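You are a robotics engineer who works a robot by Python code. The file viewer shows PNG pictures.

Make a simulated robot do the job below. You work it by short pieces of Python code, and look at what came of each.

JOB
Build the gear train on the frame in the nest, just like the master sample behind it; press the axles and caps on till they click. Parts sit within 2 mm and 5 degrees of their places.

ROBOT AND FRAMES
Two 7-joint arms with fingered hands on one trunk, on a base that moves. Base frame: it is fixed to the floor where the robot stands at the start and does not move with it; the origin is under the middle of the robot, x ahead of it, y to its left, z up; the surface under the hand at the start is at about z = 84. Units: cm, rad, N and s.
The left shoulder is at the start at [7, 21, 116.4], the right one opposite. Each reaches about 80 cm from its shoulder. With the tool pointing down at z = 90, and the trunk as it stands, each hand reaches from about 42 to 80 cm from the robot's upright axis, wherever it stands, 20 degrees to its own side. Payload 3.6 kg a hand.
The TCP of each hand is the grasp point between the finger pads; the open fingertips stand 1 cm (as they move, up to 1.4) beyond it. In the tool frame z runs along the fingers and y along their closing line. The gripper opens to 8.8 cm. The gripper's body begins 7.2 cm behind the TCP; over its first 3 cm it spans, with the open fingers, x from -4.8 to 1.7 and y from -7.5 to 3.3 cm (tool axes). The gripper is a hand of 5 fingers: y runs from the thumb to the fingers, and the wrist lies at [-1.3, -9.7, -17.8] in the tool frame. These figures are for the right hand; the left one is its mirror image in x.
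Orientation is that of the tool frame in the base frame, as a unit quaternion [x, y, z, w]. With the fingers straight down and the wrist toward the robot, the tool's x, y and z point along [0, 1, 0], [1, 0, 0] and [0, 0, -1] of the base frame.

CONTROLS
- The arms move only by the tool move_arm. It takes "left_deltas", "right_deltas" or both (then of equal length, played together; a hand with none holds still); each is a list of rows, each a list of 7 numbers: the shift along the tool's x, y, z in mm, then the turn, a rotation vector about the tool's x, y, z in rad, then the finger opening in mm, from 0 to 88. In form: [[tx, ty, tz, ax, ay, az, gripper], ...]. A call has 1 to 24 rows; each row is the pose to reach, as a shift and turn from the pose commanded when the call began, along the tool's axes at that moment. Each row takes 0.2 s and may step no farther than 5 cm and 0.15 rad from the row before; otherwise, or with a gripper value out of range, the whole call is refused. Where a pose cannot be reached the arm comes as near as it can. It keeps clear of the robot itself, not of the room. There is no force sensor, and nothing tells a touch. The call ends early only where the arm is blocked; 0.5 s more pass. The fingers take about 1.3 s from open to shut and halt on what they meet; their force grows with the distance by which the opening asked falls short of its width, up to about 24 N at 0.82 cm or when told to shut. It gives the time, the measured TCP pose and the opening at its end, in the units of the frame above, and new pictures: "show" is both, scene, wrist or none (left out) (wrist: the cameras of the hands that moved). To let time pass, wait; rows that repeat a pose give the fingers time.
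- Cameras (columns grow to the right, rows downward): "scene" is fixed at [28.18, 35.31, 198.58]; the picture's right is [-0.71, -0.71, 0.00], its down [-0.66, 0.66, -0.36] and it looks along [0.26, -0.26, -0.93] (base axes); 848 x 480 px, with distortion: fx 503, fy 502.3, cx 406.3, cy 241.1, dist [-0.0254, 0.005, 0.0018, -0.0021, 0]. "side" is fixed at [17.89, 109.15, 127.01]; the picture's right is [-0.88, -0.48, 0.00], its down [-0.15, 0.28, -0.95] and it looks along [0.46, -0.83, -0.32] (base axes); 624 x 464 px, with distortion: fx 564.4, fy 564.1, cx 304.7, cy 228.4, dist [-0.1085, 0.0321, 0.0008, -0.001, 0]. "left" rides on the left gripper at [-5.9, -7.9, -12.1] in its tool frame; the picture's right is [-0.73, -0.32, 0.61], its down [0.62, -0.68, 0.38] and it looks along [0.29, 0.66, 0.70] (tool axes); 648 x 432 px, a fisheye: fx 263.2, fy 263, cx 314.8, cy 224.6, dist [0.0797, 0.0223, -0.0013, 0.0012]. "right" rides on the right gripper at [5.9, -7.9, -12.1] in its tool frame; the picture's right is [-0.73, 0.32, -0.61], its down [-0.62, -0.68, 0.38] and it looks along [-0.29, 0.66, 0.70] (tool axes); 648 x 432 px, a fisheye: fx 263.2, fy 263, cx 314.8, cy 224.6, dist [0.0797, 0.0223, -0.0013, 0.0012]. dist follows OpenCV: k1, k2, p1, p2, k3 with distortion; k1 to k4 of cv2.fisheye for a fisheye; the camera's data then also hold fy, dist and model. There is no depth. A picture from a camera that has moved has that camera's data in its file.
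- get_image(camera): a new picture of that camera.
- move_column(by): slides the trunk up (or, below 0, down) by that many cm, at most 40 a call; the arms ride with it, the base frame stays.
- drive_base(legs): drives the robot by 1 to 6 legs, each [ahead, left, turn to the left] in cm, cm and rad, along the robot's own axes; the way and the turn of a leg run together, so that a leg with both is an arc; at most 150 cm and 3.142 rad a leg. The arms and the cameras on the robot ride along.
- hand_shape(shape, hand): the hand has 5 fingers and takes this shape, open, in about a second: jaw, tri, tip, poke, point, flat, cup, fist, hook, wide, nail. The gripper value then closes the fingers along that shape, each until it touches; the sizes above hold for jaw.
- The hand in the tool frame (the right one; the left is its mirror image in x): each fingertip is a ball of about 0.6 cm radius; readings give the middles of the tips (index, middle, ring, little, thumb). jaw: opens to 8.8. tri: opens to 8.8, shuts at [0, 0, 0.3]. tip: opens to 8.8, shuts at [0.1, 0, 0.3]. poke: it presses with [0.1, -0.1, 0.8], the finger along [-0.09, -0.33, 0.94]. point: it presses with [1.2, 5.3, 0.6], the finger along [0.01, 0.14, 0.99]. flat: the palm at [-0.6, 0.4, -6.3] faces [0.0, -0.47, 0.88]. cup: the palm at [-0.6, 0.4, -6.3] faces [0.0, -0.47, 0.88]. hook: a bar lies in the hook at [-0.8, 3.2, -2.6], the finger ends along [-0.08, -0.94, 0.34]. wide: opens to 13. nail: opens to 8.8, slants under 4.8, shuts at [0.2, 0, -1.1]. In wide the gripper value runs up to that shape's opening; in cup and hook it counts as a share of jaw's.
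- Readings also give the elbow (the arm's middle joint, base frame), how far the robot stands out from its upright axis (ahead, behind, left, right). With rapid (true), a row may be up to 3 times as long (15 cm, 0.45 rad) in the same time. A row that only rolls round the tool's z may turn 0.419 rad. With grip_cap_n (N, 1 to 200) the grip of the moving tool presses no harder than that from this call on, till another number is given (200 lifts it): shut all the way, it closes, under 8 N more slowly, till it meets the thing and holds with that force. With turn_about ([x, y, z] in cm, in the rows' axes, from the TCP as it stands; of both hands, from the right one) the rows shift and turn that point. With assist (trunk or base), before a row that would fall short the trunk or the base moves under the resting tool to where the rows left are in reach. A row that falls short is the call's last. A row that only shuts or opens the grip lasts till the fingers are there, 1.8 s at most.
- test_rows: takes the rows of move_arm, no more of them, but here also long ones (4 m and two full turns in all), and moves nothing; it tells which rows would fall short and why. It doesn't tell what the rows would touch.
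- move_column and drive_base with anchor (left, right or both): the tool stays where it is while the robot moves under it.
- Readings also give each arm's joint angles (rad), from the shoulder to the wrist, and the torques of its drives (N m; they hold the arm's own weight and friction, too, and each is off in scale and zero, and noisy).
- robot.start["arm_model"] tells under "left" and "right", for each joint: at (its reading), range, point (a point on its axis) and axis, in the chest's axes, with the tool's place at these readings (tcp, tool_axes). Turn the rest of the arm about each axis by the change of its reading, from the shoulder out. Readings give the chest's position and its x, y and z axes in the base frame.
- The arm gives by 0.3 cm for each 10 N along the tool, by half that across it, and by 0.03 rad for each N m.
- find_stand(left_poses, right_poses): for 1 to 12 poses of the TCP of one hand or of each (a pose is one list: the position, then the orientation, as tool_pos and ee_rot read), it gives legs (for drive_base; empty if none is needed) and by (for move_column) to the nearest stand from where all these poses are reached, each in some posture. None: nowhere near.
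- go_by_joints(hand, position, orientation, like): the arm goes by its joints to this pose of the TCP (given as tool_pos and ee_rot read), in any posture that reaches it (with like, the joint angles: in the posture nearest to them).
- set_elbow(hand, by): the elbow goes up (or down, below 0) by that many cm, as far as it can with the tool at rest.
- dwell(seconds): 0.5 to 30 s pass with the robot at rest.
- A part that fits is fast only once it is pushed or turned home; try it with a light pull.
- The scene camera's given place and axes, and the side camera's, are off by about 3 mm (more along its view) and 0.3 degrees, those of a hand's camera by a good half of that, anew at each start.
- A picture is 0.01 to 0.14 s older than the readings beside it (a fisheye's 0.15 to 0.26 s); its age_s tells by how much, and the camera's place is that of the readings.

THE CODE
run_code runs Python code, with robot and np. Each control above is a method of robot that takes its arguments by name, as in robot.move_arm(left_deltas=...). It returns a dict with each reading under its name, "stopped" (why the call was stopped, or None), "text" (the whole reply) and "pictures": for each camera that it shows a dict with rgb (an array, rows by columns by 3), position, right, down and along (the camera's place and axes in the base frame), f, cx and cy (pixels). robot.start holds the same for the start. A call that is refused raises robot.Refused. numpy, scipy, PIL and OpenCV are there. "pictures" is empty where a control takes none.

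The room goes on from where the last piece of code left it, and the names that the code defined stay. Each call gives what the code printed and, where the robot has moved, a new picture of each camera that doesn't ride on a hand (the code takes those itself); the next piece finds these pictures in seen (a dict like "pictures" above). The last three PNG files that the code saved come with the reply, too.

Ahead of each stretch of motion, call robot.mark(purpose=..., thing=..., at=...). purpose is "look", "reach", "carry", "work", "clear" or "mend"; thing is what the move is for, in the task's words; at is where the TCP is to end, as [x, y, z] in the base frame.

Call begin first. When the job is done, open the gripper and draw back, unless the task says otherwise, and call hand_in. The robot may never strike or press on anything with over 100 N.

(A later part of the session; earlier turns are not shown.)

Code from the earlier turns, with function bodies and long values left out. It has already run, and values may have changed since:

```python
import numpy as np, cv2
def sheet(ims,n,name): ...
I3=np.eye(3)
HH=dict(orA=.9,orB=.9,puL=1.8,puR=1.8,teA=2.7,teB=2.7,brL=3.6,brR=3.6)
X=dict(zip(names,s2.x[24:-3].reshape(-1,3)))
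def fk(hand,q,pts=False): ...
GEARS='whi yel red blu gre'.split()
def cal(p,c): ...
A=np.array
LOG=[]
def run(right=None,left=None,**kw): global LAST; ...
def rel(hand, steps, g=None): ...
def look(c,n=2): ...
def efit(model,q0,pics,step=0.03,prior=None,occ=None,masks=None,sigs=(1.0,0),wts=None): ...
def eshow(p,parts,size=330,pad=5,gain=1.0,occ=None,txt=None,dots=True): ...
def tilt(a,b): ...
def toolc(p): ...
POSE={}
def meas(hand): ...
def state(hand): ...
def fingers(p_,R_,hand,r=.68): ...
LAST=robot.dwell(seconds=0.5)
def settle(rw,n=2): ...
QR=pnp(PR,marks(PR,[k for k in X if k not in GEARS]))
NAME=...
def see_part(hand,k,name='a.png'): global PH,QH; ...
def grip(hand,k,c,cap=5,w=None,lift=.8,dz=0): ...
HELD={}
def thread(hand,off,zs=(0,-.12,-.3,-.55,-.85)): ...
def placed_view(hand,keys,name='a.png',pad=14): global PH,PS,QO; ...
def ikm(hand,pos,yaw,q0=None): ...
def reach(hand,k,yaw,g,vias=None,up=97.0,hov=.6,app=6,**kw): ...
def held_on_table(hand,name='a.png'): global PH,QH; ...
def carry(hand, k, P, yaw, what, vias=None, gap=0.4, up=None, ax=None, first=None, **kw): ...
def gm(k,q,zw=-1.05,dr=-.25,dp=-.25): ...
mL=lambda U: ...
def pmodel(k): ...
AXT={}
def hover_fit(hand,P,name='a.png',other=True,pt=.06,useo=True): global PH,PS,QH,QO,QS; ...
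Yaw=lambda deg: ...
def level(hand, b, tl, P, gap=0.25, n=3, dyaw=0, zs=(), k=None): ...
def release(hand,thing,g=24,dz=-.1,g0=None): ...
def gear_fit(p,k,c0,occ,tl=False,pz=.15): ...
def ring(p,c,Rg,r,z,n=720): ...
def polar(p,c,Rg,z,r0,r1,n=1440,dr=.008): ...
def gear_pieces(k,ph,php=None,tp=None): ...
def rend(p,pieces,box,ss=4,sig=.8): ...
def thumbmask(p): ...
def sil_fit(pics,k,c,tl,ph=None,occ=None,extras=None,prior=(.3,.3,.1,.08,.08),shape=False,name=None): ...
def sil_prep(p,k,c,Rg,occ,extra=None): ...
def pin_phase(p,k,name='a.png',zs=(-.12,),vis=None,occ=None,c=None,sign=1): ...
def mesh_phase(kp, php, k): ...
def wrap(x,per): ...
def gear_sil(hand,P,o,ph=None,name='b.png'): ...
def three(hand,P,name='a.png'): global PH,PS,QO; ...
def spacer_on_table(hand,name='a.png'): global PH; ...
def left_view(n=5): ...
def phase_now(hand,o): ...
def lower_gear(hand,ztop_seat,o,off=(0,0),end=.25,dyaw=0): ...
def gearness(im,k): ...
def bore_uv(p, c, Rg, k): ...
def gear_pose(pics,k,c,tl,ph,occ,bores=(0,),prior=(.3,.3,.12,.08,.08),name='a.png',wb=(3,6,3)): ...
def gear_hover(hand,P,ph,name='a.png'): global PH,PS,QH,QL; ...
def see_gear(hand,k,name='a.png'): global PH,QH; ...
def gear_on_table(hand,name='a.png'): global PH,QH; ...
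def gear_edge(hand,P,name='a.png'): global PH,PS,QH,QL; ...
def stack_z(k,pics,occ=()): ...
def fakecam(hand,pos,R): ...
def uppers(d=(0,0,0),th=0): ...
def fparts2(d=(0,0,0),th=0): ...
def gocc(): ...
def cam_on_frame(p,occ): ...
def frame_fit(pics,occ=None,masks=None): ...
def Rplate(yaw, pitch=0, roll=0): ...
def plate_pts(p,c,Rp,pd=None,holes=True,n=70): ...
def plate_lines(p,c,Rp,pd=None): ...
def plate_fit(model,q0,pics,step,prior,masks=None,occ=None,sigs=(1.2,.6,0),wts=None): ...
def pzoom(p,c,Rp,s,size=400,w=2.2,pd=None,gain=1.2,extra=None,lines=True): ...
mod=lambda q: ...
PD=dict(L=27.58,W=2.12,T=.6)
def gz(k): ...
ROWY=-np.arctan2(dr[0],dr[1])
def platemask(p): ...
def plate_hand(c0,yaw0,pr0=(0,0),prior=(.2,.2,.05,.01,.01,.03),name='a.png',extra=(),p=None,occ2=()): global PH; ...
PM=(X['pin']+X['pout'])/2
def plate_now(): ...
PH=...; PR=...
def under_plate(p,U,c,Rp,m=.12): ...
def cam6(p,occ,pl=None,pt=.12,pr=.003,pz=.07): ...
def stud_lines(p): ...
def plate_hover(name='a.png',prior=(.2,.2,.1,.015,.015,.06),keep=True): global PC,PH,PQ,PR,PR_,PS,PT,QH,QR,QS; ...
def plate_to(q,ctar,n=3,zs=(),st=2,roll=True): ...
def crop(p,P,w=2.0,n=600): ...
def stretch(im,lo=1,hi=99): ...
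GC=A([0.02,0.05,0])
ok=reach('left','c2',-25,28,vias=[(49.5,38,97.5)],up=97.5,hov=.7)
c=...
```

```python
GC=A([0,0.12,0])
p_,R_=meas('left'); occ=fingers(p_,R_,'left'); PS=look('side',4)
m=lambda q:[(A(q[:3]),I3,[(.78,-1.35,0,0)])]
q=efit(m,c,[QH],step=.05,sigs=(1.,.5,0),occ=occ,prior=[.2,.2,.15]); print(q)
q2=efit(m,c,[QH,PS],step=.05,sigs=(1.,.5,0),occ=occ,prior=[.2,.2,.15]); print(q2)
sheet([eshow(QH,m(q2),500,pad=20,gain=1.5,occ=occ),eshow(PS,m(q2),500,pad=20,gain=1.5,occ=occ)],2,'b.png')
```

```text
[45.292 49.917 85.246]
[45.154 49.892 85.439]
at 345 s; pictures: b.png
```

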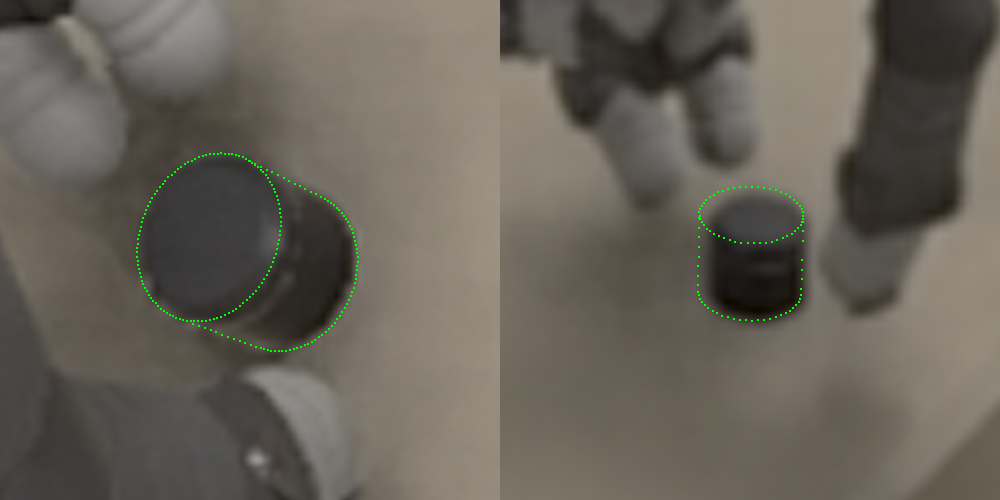

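```python
m=lambda q:[(A(q[:3]),I3,[(q[3],-q[4],0,0)])]
for h0 in (1.2,1.35):
    q2=efit(m,np.r_[c,.75,h0],[QH,PS],step=[.04,.04,.04,.02,.04],sigs=(1.,.5,0),occ=occ,prior=[.2,.2,.15,.1,.2]); print(q2, q2[2]-q2[4])
sheet([eshow(QH,m(q2),600,pad=10,gain=2.5,occ=occ),eshow(PS,m(q2),600,pad=10,gain=2,occ=occ),stretch(crop(QH,q2[:3]-[0,0,.6],1.4,600),0,45).convert('RGB')] ,3,'b.png')
```

```text
[45.108 49.882 85.417  0.77   1.23 ] 84.18693078663561
[45.113 49.866 85.415  0.754  1.26 ] 84.15531729223497
Traceback (most recent call last):
  File "code196", line 4, in <module>
    sheet([eshow(QH,m(q2),600,pad=10,gain=2.5,occ=occ),eshow(PS,m(q2),600,pad=10,gain=2,occ=occ),stretch(crop(QH,q2[:3]-[0,0,.6],1.4,600),0,45).convert('RGB')] ,3,'b.png')
    ~~~~~^^^^^^^^^^^^^^^^^^^^^^^^^^^^^^^^^^^^^^^^^^^^^^^^^^^^^^^^^^^^^^^^^^^^^^^^^^^^^^^^^^^^^^^^^^^^^^^^^^^^^^^^^^^^^^^^^^^^^^^^^^^^^^^^^^^^^^^^^^^^^^^^^^^^^^^^^^^^^^^^^^
AttributeError: 'Image' object has no attribute 'shape'. Did you mean: 'save'?
at 345 s; pictures: none, as the robot has not moved
```

```python
CAPR,CAPH=.755,1.26
_pm=pmodel
def pmodel(k): return [(CAPR,-CAPH,0,0)] if k in('c1','c2') else _pm(k)
def hgt(k): return HH[k] if k in HH else 1.8 if k in GEARS else CAPH
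X['c2']=A([45.12,49.88,85.41]); X['c1'][2]=85.41
grip('left','c2',X['c2'],cap=5,w=20,dz=-.02)
q=spacer_on_table('left','a.png')
```

```text
t347.4 left pos [44.97  49.815 85.224] rd [44.99, 49.79, 85.28] yaw -24.8 z [-0.002  0.001 -1.   ] open 1.03 tips [-0.68, 0.92, 0.32] [0.64, 1.19, 0.32] [-0.08, -1.26, 0.18] q [1.616, 1.595, -2.262, 2.091, 1.134, -0.379, 0.108] tq [4.76, -0.36, 5.0, 0.84, -0.02, 0.45, 0.02] chest [11.63, 11.47, 120.93] 
held at ('c2', array([ 0.122,  0.109, -0.187]))
held ('c2', array([ 0.044,  0.226, -0.253])) [ 0.074 -0.12   0.029  0.009  0.048]
at 347 s; pictures: scene, side, a.png
```

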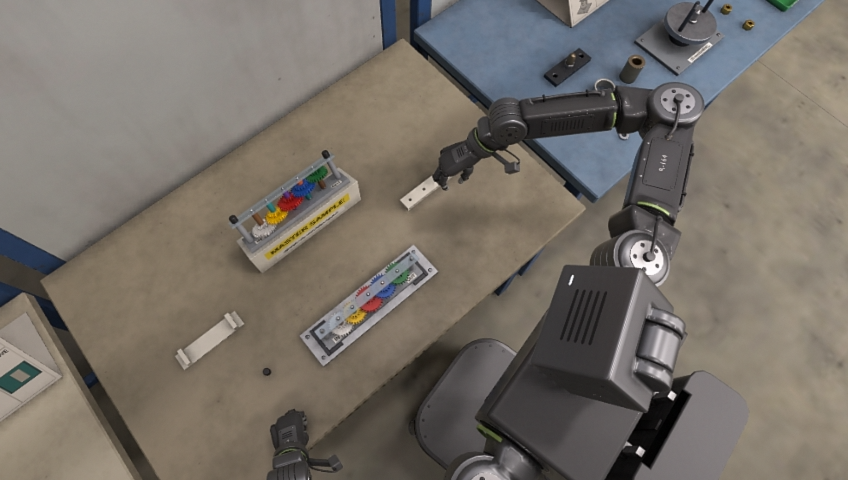

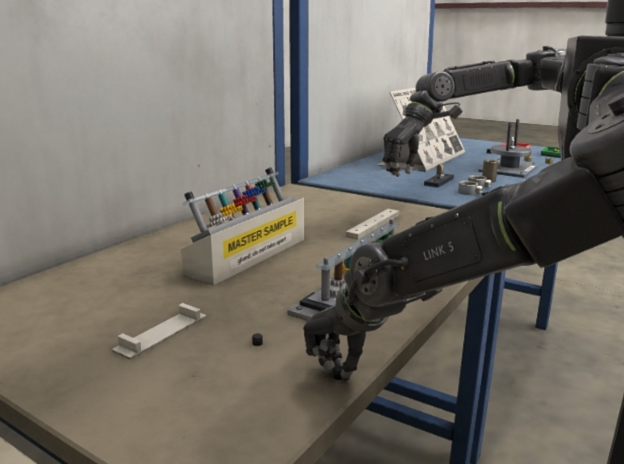

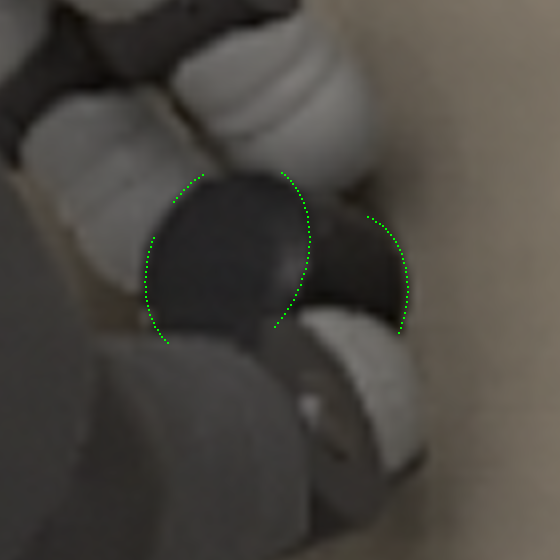

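```python
STUD=1.58; Pout=X['pout']+[0,0,STUD]; Pin=X['pin']+[0,0,STUD]
AXT['left']=meas('left')[1].T@A([0,0,1.])
ok=carry('left','c2',Pout,-25,'cap',vias=[(47,39,97.2)],gap=.45,up=97.2,first=90.5,rad=[4,8,2.0])
if ok:
    three('left',Pout,'a.png')
```

```text
18 rows
t351.8 left pos [53.237  8.559 95.307] rd [53.22, 8.45, 95.28] yaw -25.1 z [-0.001  0.001 -1.   ] open 1.04 tips [-0.71, 0.88, 0.24] [0.84, 1.17, 0.26] [-0.03, -1.03, 0.16] q [1.585, 0.274, -1.841, 2.075, 0.784, -1.192, 1.466] tq [12.68, 0.42, 5.9, 0.23, -0.39, 0.04, 0.03] chest [11.82, 11.21, 120.76]
at 352 s; pictures: scene, side, a.png
```

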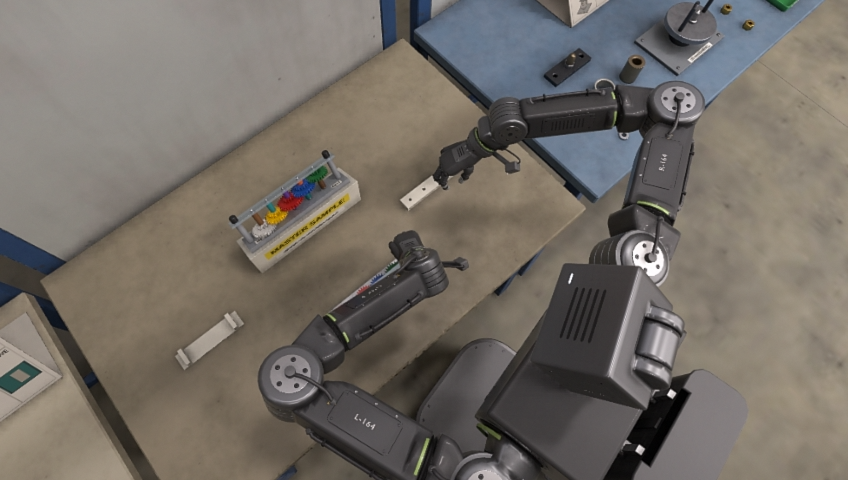

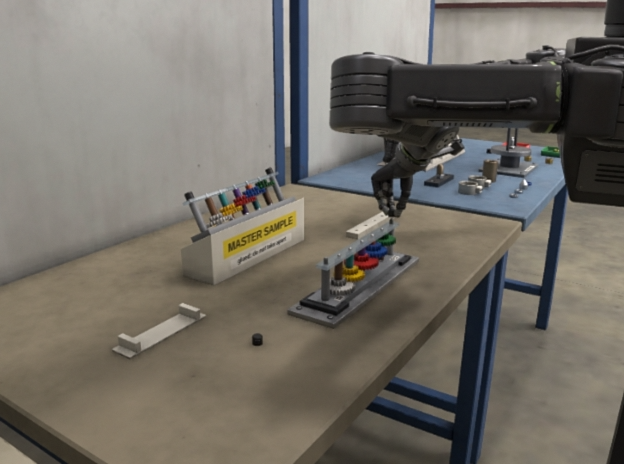

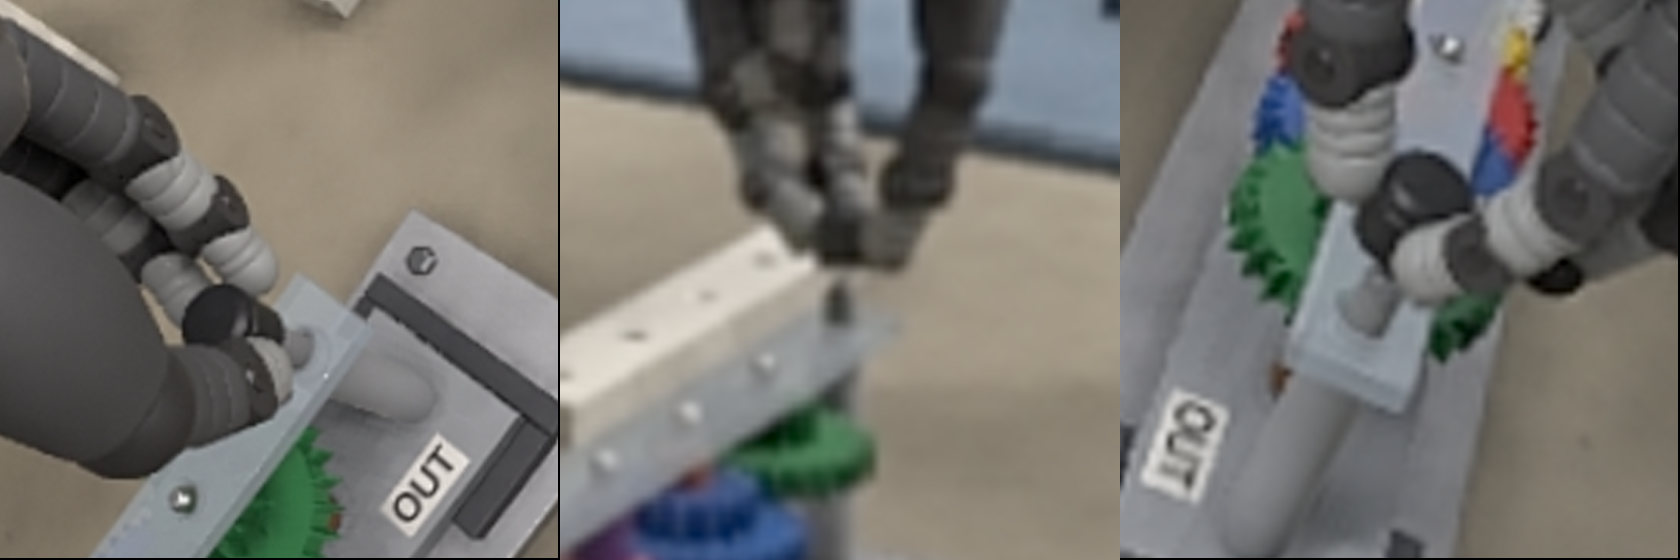

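```python
PLATE=(A([PM[0],PM[1],PM[2]+.6]),Rplate(ROWY,0,0))
def cap_hover(P,name='a.png',pt=.08,useR=True):
    global PH,PS,PR,QH,QS,QR
    k,ct=HELD['left'][:2]
    PH=look('left',6); PS=look('side',6); PR=look('right',6); p_,R_=toolc(PH); occ=fingers(p_,R_,'left'); body=lambda c:[(c,I3,[(CAPR+.1,-CAPH-.1,.1,0)])]
    QH=cam6(PH,occ+body(p_+R_@ct),PLATE); p_,R_=toolc(QH); POSE['left']=(p_,R_); occ=fingers(p_,R_,'left'); c0=p_+R_@ct
    QS=cam6(PS,occ+body(c0),PLATE,pt=.06,pr=.002,pz=.03); QR=cam6(PR,occ+body(c0),PLATE,pt=.15)
    a=R_@AXT['left']; q=A([0,0,0,-a[1],a[0]]); m=lambda q:[(c0+q[:3],tilt(q[3],q[4]),pmodel(k))]; out={}
    for nm,pics in [('hand',[QH]),('hs',[QH,QS])]+([('all',[QH,QS,QR])] if useR else []):
        q=efit(m,q,pics,step=[.04,.04,.03,.02,.02],prior=[.2,.2,.1,pt,pt],occ=occ,sigs=(1.0,.5,0))
        b=c0+q[:3]+tilt(q[3],q[4])@A([0,0,-CAPH]); out[nm]=(q,b)
        print(nm,'q',q,'bottom-stud top',b-P,'top in tool',R_.T@(c0+q[:3]-p_))
    rod=[(A(P),I3,[(.4,-.98,0,0,'s')])]
    sheet([eshow(x,m(q)+rod,560,pad=pd,gain=1.8,occ=occ) for x,pd in ((QH,8),(QS,5),(QR,6))],3,name)
    return out
o=cap_hover(Pout)
```

```text
(p, occ, pl=None, pt=0.12, pr=0.003, pz=0.07)
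 cam6 left [-0.016  0.267  0.04  -0.067 -0.029  0.129]
 cam6 side [ 0.004 -0.017 -0.    -0.031 -0.008  0.331]
 cam6 right [-0.17   0.087 -0.005 -0.116 -0.012 -0.065]
hand q [-0.027  0.142  0.121  0.066  0.017] bottom-stud top [-0.129  0.103  0.611] top in tool [ 0.161  0.141 -0.374]
hs q [-0.002  0.144  0.095  0.068  0.024] bottom-stud top [-0.113  0.108  0.585] top in tool [ 0.173  0.162 -0.347]
all q [-0.004  0.126  0.096  0.088  0.049] bottom-stud top [-0.146  0.115  0.589] top in tool [ 0.156  0.169 -0.349]
at 352 s; pictures: a.png
```

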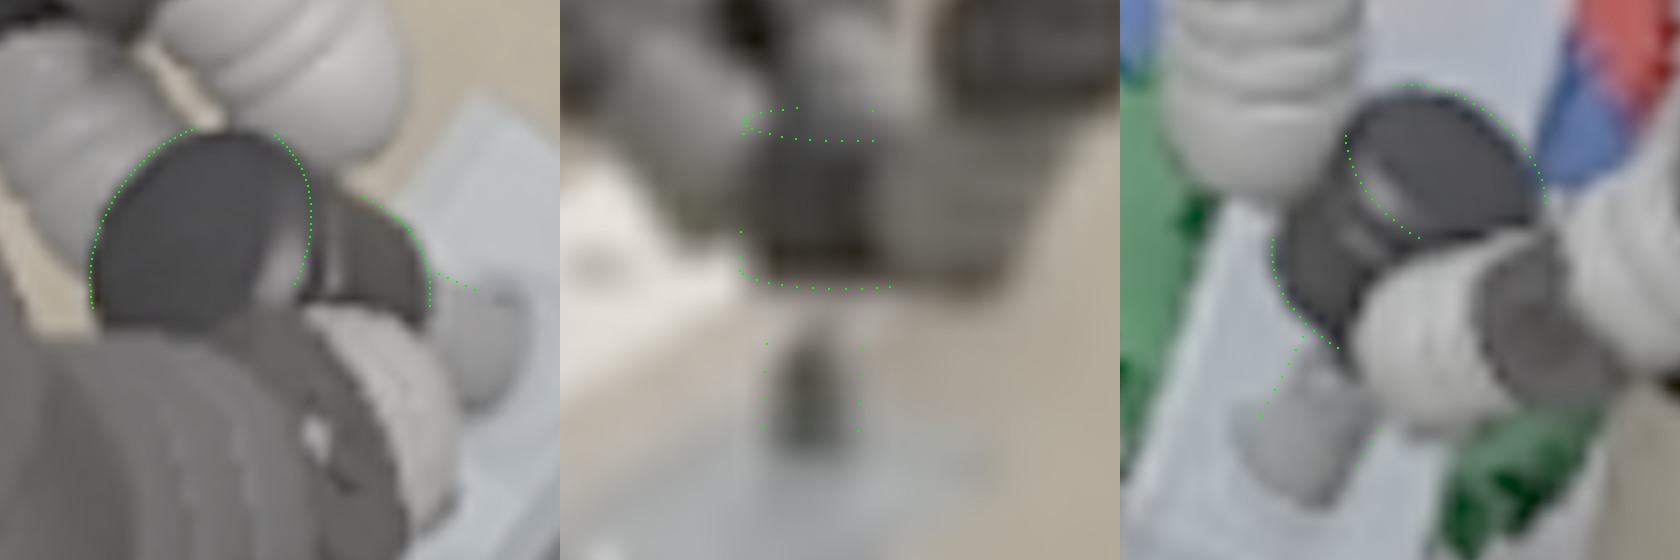

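```python
b=Pout+A([-.125,.11,.59])
level('left',b,(.07,.03),Pout+[-.03,-.03,0],gap=.2,n=3)
o=cap_hover(Pout)
```

```text
t352.8 left pos [53.319  8.379 94.911] rd [53.37, 8.38, 94.92] yaw -25.1 z [ 0.032 -0.071 -0.997] open 0.87 tips [-0.71, 0.88, 0.24] [0.69, 1.02, 0.28] [-0.04, -1.08, 0.24] q [1.543, 0.318, -1.843, 2.105, 0.677, -1.152, 1.511] tq [11.66, -0.59, 6.07, 0.01, -0.36, 0.22, -0.03] chest [11.82, 11.22, 120.76] 
 cam6 left [ 0.01  -0.036  0.006 -0.122 -0.044  0.086]
 cam6 side [ 0.001 -0.015 -0.001 -0.024 -0.008  0.325]
 cam6 right [-0.15   0.075  0.001 -0.058  0.014 -0.181]
hand q [-0.126 -0.024  0.084  0.007 -0.02 ] bottom-stud top [-0.183  0.08   0.278] top in tool [ 0.092  0.06  -0.439]
hs q [-0.096 -0.02   0.049  0.004 -0.025] bottom-stud top [-0.147  0.079  0.243] top in tool [ 0.11   0.083 -0.403]
all q [-0.114 -0.026  0.066  0.011 -0.036] bottom-stud top [-0.151  0.082  0.26 ] top in tool [ 0.096  0.071 -0.419]
at 353 s; pictures: scene, side, a.png
```

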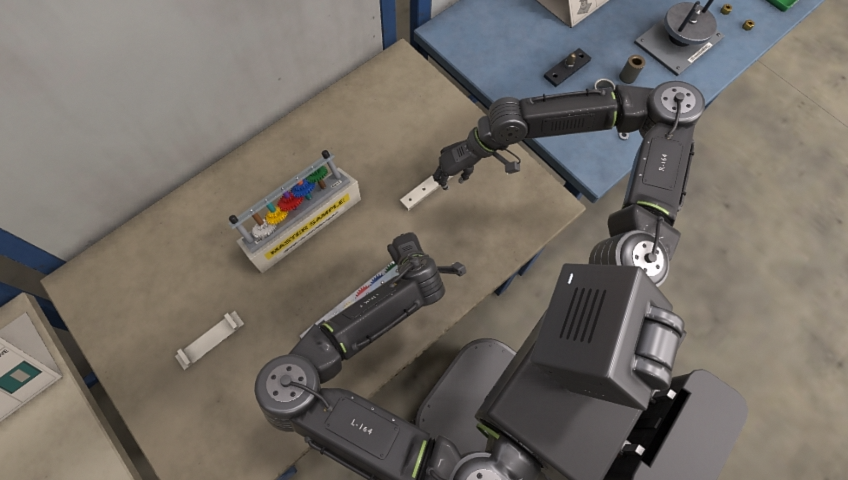

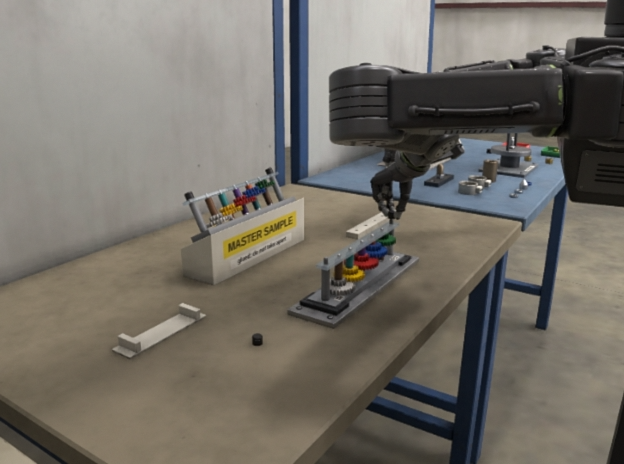

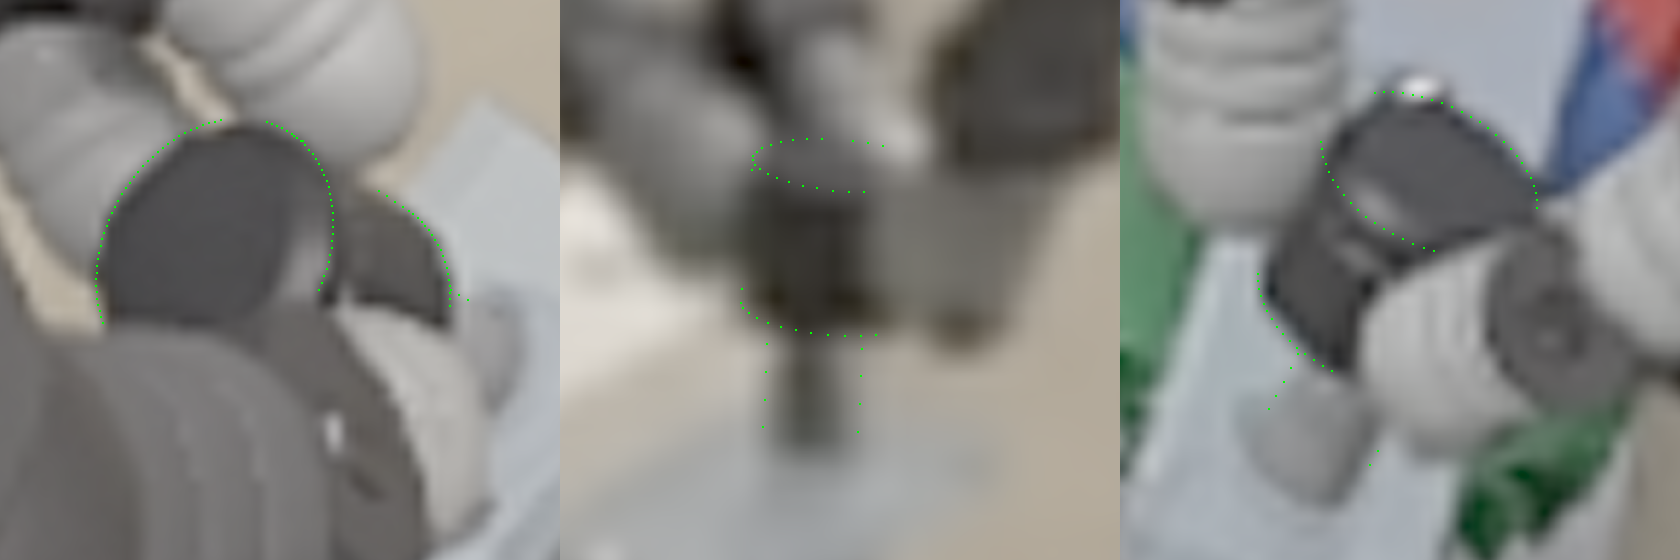

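```python
def upd(o,key='all'):
    q,b=o[key]; p_,R_=POSE['left']; Rp=tilt(q[3],q[4]); k=HELD['left'][0]
    HELD['left']=(k,R_.T@(b+Rp@A([0,0,CAPH])-p_)); AXT['left']=R_.T@Rp[:,2]
upd(o)
thread('left',(-.14,.09),zs=(0,-.1,-.25,-.45,-.68))
o=cap_hover(Pout)
```

```text
Traceback (most recent call last):
  File "code201", line 5, in <module>
    thread('left',(-.14,.09),zs=(0,-.1,-.25,-.45,-.68))
    ~~~~~~^^^^^^^^^^^^^^^^^^^^^^^^^^^^^^^^^^^^^^^^^^^^^
  File "code92", line 2, in thread
    d=-A([off[0],off[1],0]); run(**{hand:settle(rel(hand,[d+[0,0,z] for z in zs]),1)})
                             ~~~^^^^^^^^^^^^^^^^^^^^^^^^^^^^^^^^^^^^^^^^^^^^^^^^^^^^^^
  File "code28", line 14, in state
    upd(hand); p,R=meas(hand); yaw=np.degrees(np.arctan2(R[1,1],R[0,1])); f=LAST[hand+'_fingertips']
    ~~~^^^^^^
  File "code201", line 2, in upd
    q,b=o[key]; p_,R_=POSE['left']; Rp=tilt(q[3],q[4]); k=HELD['left'][0]
        ~^^^^^
TypeError: string indices must be integers, not 'str'
at 354 s; pictures: scene, side
```

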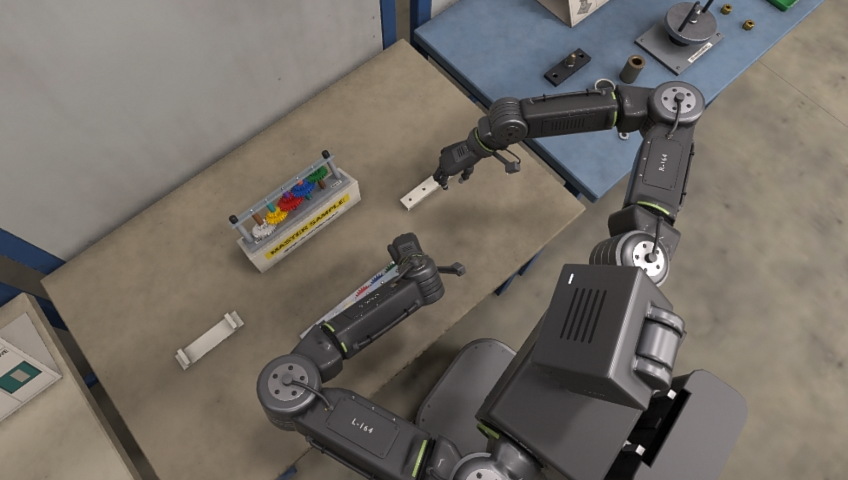

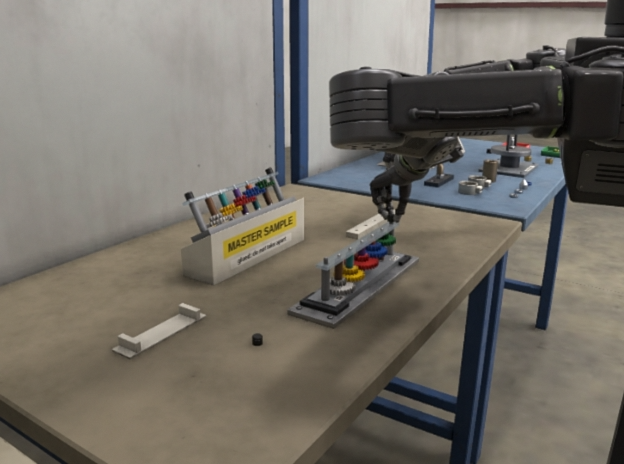

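```python
cap_upd=upd
import linecache
import os
src=''.join(linecache.cache['code28'][2]); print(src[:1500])
import re
for fn in sorted(f for f in os.listdir('.') if f.startswith('lib') and f.endswith('.py')):
    t=open(fn).read()
    for m_ in re.finditer(r'def (upd|rel|rows|run|plan)\(',t): print(fn,t[m_.start():m_.start()+700].split('\ndef ')[0],'\n')
```

```text
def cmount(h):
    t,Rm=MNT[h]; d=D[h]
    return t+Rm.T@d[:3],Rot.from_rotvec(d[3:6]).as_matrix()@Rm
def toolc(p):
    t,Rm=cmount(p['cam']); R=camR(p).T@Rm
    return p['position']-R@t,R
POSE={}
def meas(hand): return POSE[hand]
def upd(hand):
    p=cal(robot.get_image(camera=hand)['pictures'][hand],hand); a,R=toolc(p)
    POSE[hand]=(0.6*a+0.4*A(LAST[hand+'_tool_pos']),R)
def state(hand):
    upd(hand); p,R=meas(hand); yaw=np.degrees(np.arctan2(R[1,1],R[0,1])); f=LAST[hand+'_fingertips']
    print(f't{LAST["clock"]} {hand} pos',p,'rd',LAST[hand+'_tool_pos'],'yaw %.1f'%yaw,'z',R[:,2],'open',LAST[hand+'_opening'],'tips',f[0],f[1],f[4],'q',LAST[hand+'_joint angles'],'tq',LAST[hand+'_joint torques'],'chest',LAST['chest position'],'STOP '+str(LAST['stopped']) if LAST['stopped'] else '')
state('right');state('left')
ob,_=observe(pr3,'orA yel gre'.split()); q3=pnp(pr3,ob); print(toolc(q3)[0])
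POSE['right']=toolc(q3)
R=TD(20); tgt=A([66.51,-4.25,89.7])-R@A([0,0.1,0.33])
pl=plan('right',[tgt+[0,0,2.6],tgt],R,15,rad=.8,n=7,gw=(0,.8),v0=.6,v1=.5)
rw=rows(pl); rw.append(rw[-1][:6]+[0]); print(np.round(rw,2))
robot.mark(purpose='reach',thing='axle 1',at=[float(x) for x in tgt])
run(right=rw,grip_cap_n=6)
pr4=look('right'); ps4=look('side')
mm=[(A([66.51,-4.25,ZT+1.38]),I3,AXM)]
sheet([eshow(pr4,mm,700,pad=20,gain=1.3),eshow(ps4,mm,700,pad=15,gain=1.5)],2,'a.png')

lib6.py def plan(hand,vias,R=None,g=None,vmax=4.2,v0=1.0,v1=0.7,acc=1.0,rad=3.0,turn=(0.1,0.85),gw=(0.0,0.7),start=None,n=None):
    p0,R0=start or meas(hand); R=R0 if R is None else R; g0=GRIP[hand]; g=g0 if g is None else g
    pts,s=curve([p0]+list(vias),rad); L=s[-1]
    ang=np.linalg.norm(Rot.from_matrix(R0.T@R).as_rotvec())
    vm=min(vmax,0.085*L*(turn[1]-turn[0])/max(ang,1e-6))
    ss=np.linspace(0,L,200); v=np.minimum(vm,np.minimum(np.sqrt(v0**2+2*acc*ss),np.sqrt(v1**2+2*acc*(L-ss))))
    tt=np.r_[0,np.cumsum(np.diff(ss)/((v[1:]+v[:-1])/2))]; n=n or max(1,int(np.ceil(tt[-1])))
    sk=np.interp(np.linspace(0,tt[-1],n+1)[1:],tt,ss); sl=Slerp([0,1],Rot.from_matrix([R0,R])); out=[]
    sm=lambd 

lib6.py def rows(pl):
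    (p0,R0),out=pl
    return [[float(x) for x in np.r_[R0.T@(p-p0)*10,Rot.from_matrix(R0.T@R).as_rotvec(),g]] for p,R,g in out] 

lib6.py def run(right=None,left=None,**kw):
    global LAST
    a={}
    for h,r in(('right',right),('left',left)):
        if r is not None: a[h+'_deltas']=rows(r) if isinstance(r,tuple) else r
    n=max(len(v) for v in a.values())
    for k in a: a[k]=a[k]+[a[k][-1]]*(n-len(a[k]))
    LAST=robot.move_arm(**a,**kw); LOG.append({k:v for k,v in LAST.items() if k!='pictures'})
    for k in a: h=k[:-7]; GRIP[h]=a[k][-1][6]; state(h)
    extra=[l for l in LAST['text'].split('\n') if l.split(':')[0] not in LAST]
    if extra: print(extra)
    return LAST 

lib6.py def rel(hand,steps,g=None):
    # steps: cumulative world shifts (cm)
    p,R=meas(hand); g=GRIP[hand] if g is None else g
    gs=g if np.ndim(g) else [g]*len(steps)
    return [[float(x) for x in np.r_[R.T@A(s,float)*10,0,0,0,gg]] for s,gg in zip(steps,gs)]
at 354 s; pictures: none, as the robot has not moved
```

```python
def upd(hand):
    p=cal(robot.get_image(camera=hand)['pictures'][hand],hand); a,R=toolc(p)
    POSE[hand]=(0.6*a+0.4*A(LAST[hand+'_tool_pos']),R)
state('left')
o=cap_hover(Pout)
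```

```text
t354.2 left pos [53.544  8.307 94.223] rd [53.6, 8.31, 94.16] yaw -25.0 z [ 0.032 -0.073 -0.997] open 0.87 tips [-0.71, 0.88, 0.24] [0.69, 1.02, 0.28] [-0.04, -1.08, 0.24] q [1.527, 0.312, -1.85, 2.089, 0.661, -1.145, 1.51] tq [11.83, -0.45, 5.98, -0.31, -0.6, 0.09, 0.01] chest [11.79, 11.22, 120.76] 
 cam6 left [ 0.001  0.     0.022 -0.097  0.034 -0.058]
 cam6 side [ 0.003 -0.02   0.002 -0.039 -0.016  0.291]
 cam6 right [-0.167  0.097  0.004 -0.006 -0.01  -0.073]
hand q [-0.028  0.002  0.006  0.004 -0.01 ] bottom-stud top [ 0.036 -0.034 -0.388] top in tool [ 0.085  0.046 -0.426]
hs q [-0.021  0.007 -0.009 -0.003 -0.019] bottom-stud top [ 0.054 -0.038 -0.403] top in tool [ 0.094  0.049 -0.412]
all q [-0.055  0.008  0.035 -0.002 -0.018] bottom-stud top [ 0.018 -0.035 -0.359] top in tool [ 0.078  0.02  -0.457]
at 354 s; pictures: a.png
```

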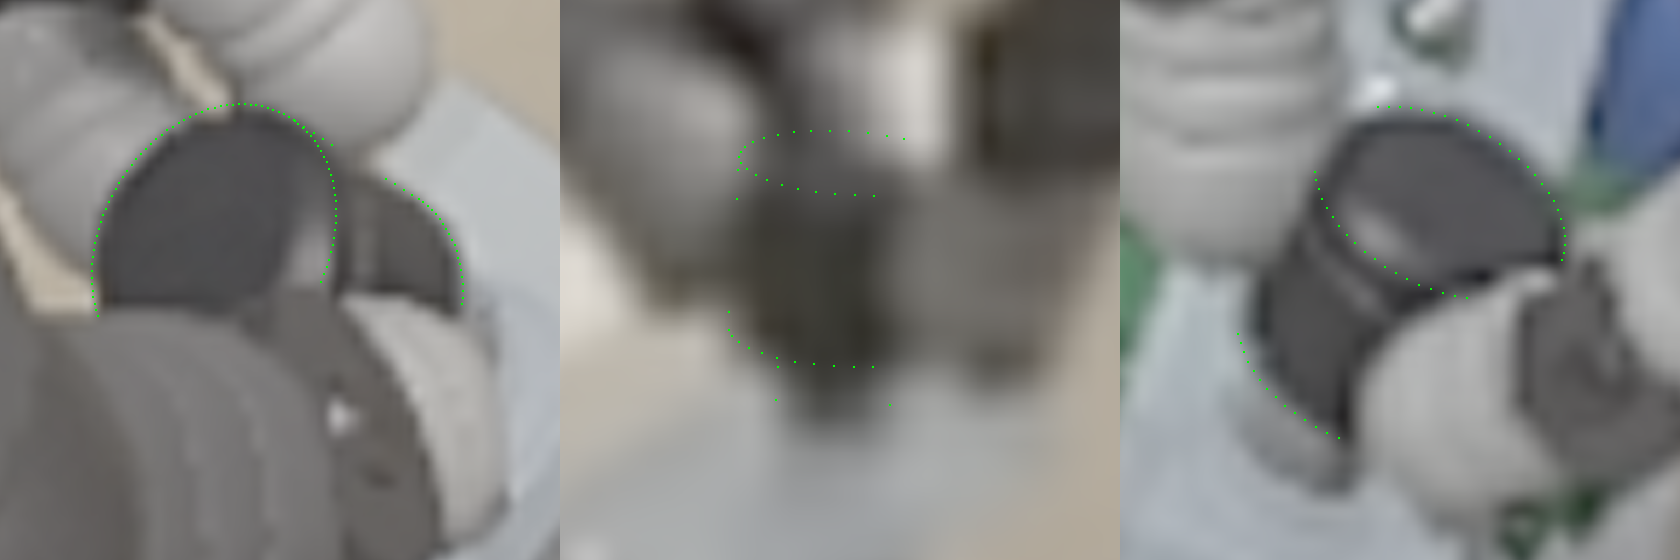

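```python
cap_upd(o,'hs')
p0=meas('left')[0]
robot.mark(purpose='work',thing='cap',at=[float(p0[0]),float(p0[1]),float(p0[2]-.65)])
run(left=settle(rel('left',[[-.02,.01,-.2],[-.03,.02,-.42],[-.03,.02,-.62],[-.03,.02,-.78]]),1),grip_cap_n=8)
o=cap_hover(Pout)
```

```text
t355.2 left pos [53.422  8.412 93.708] rd [53.37, 8.3, 93.72] yaw -25.0 z [ 0.036 -0.073 -0.997] open 0.98 tips [-0.72, 0.86, 0.36] [0.75, 1.03, 0.22] [-0.11, -1.08, 0.21] q [1.511, 0.312, -1.857, 2.086, 0.639, -1.141, 1.513] tq [9.68, 0.79, 3.23, 0.11, 0.07, -0.29, -0.05] chest [11.61, 11.18, 120.71] 
 cam6 left [ 0.015  0.188  0.024 -0.108 -0.032  0.055]
 cam6 side [ 0.    -0.018  0.    -0.03  -0.015  0.31 ]
 cam6 right [-0.147  0.094  0.004 -0.073 -0.009 -0.09 ]
hand q [ 0.057  0.012  0.05  -0.008 -0.067] bottom-stud top [ 0.094 -0.038 -0.919] top in tool [ 0.126  0.099 -0.461]
hs q [ 0.004  0.007  0.11  -0.004 -0.063] bottom-stud top [ 0.036 -0.038 -0.86 ] top in tool [ 0.096  0.057 -0.522]
all q [ 0.002  0.006  0.121 -0.    -0.058] bottom-stud top [ 0.027 -0.034 -0.849] top in tool [ 0.094  0.056 -0.533]
at 355 s; pictures: scene, side, a.png
```

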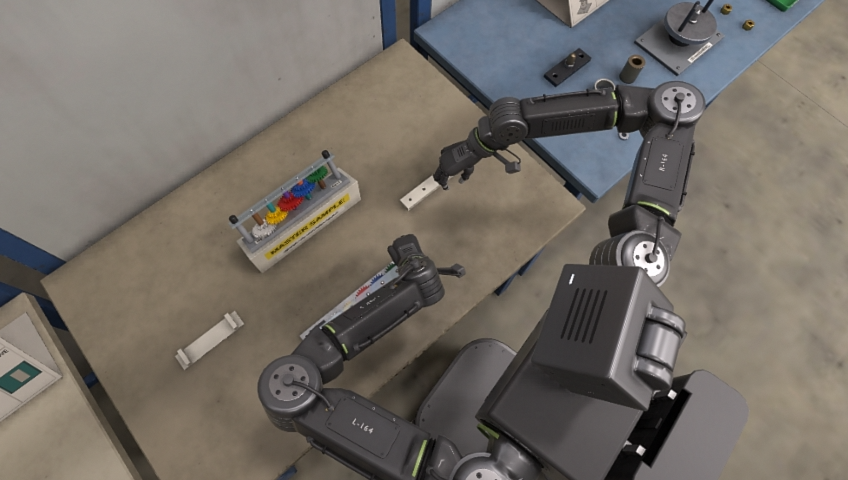

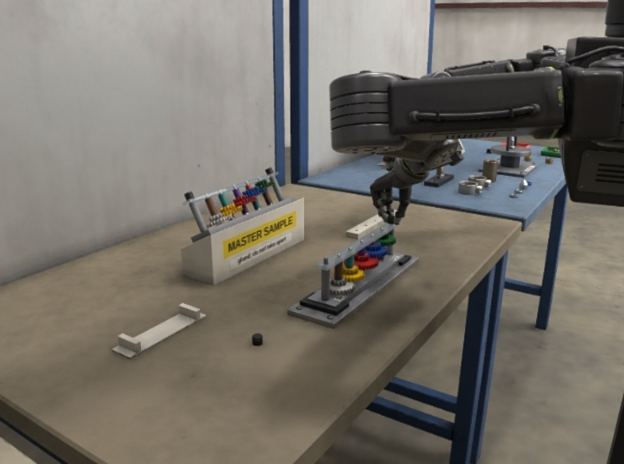

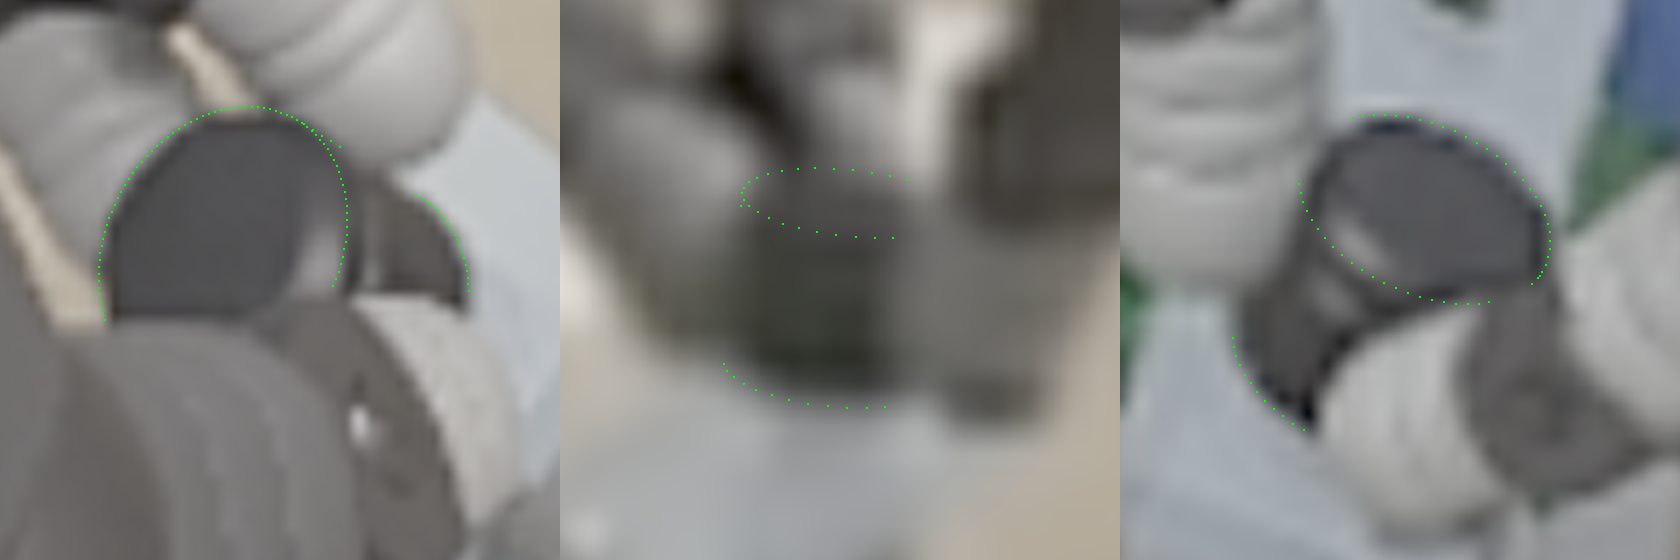

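```python
cap_upd(o,'hs')
run(left=settle(rel('left',[[.02,0,-.1],[.04,0,-.2]]),1))
o=cap_hover(Pout)
```

```text
t355.9 left pos [53.433  8.398 93.669] rd [53.38, 8.29, 93.68] yaw -25.0 z [ 0.036 -0.073 -0.997] open 1.01 tips [-0.72, 0.86, 0.36] [0.75, 1.03, 0.22] [-0.11, -1.08, 0.21] q [1.51, 0.311, -1.857, 2.082, 0.639, -1.141, 1.513] tq [9.92, -0.16, 3.05, -0.45, 0.2, -0.2, -0.09] chest [11.58, 11.2, 120.7] 
 cam6 left [ 0.039  0.175  0.04  -0.145 -0.003  0.088]
 cam6 side [ 0.003 -0.021  0.003 -0.06  -0.015  0.327]
 cam6 right [-0.176 -0.011 -0.031 -0.081 -0.03  -0.034]
hand q [ 0.063  0.001  0.018 -0.002 -0.075] bottom-stud top [ 0.097 -0.037 -0.899] top in tool [ 0.123  0.114 -0.538]
hs q [ 0.027 -0.002  0.059  0.001 -0.071] bottom-stud top [ 0.055 -0.036 -0.859] top in tool [ 0.103  0.086 -0.58 ]
all q [ 0.031 -0.004  0.069  0.01  -0.055] bottom-stud top [ 0.04  -0.028 -0.85 ] top in tool [ 0.102  0.091 -0.59 ]
at 356 s; pictures: scene, side, a.png
```

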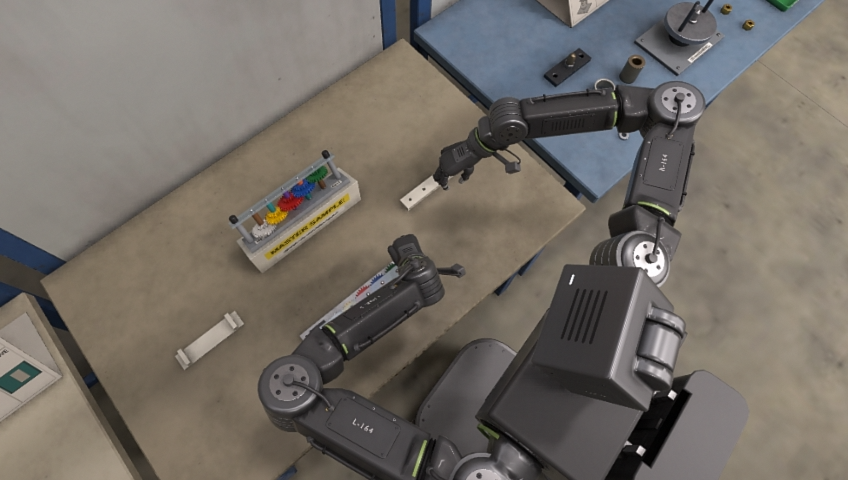

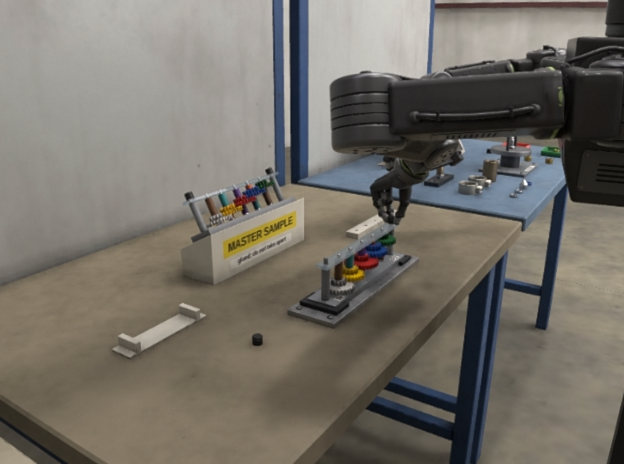

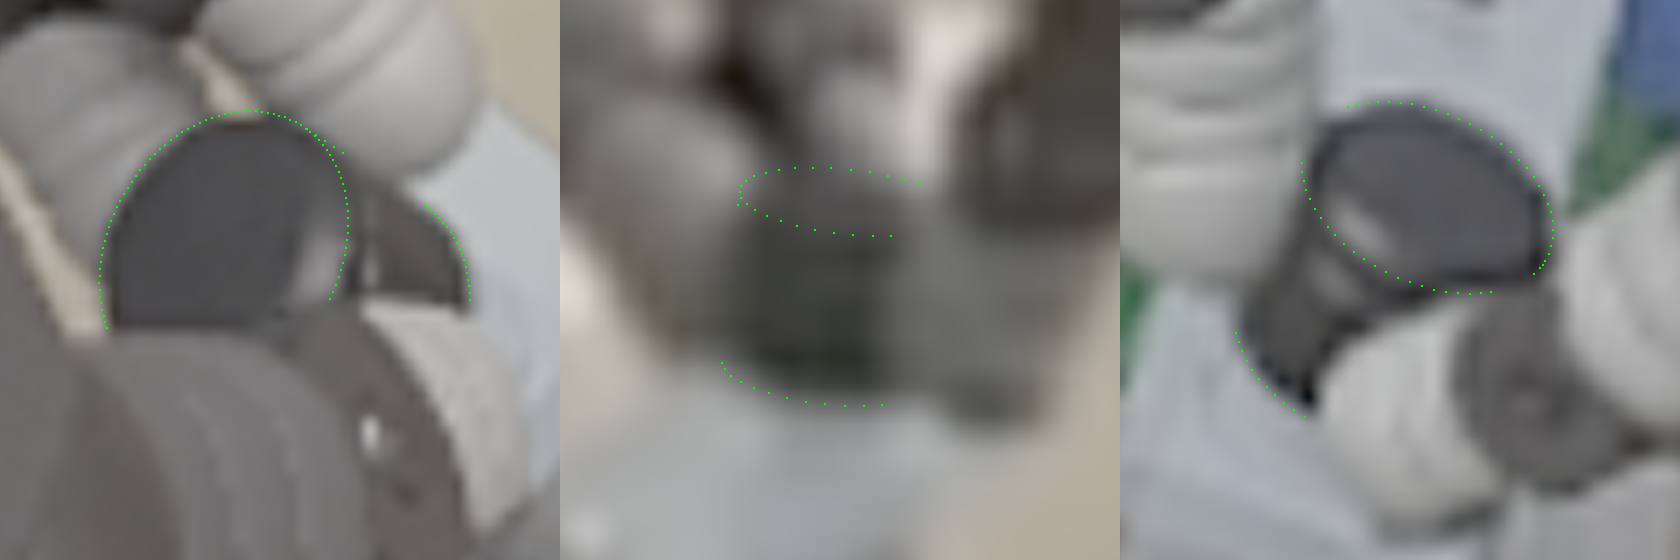

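```python
def force(L,L0):
    q=L['left_joint angles']; p,R,Pts,Ax=fk('left',q,True); Rc=A(L['chest axes']).T
    J=np.array([np.cross(a,(p-pt)/100) for a,pt in zip(Ax,Pts)])@Rc.T
    d=A(L['left_joint torques'])-A(L0['left_joint torques']); w=1/A([.4,.5,.25,.35,.12,.12,.08])
    F=np.linalg.lstsq(J*w[:,None],-d*w,rcond=None)[0]; return F
L0={'left_joint torques':(A(LOG[-3]['left_joint torques'])+A(LOG[-4]['left_joint torques']))/2}
for L in LOG[-2:]: print('force on hand',force(L,L0))
p_,R_=POSE['left']; occ=fingers(p_,R_,'left')+[(Pout+[0,0,.45],I3,[(CAPR+.1,-CAPH-.2,0,0)])]
mod=lambda q:(q[:3],Rplate(*q[3:6]),PD)
for pics in ([QH],[QH,QS,QR],[QS,QR]):
    qp=plate_fit(mod,np.r_[PLATE[0],ROWY,0,0],pics,[.03,.03,.02,.002,.002,.01],(.06,.06,.1,.006,.01,.04),masks=[platemask(x) for x in pics],occ=occ); print(qp)
c,Rp,_=mod(qp)
sheet([pzoom(x,c,Rp,s,400,w=2.6,extra=stud_lines(x)) for x in (QH,QS,QR) for s in (-12.4,-8.2,8.2,12.4)],4,'a.png')
```

```text
force on hand [ 0.737 -2.141  5.411]
force on hand [ 0.182 -1.228  6.582]
[54.521 20.782 92.786 -0.08   0.002 -0.009]
[54.512 20.778 92.775 -0.081 -0.001 -0.017]
[54.502 20.821 92.757 -0.079  0.001 -0.007]
at 356 s; pictures: a.png
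```

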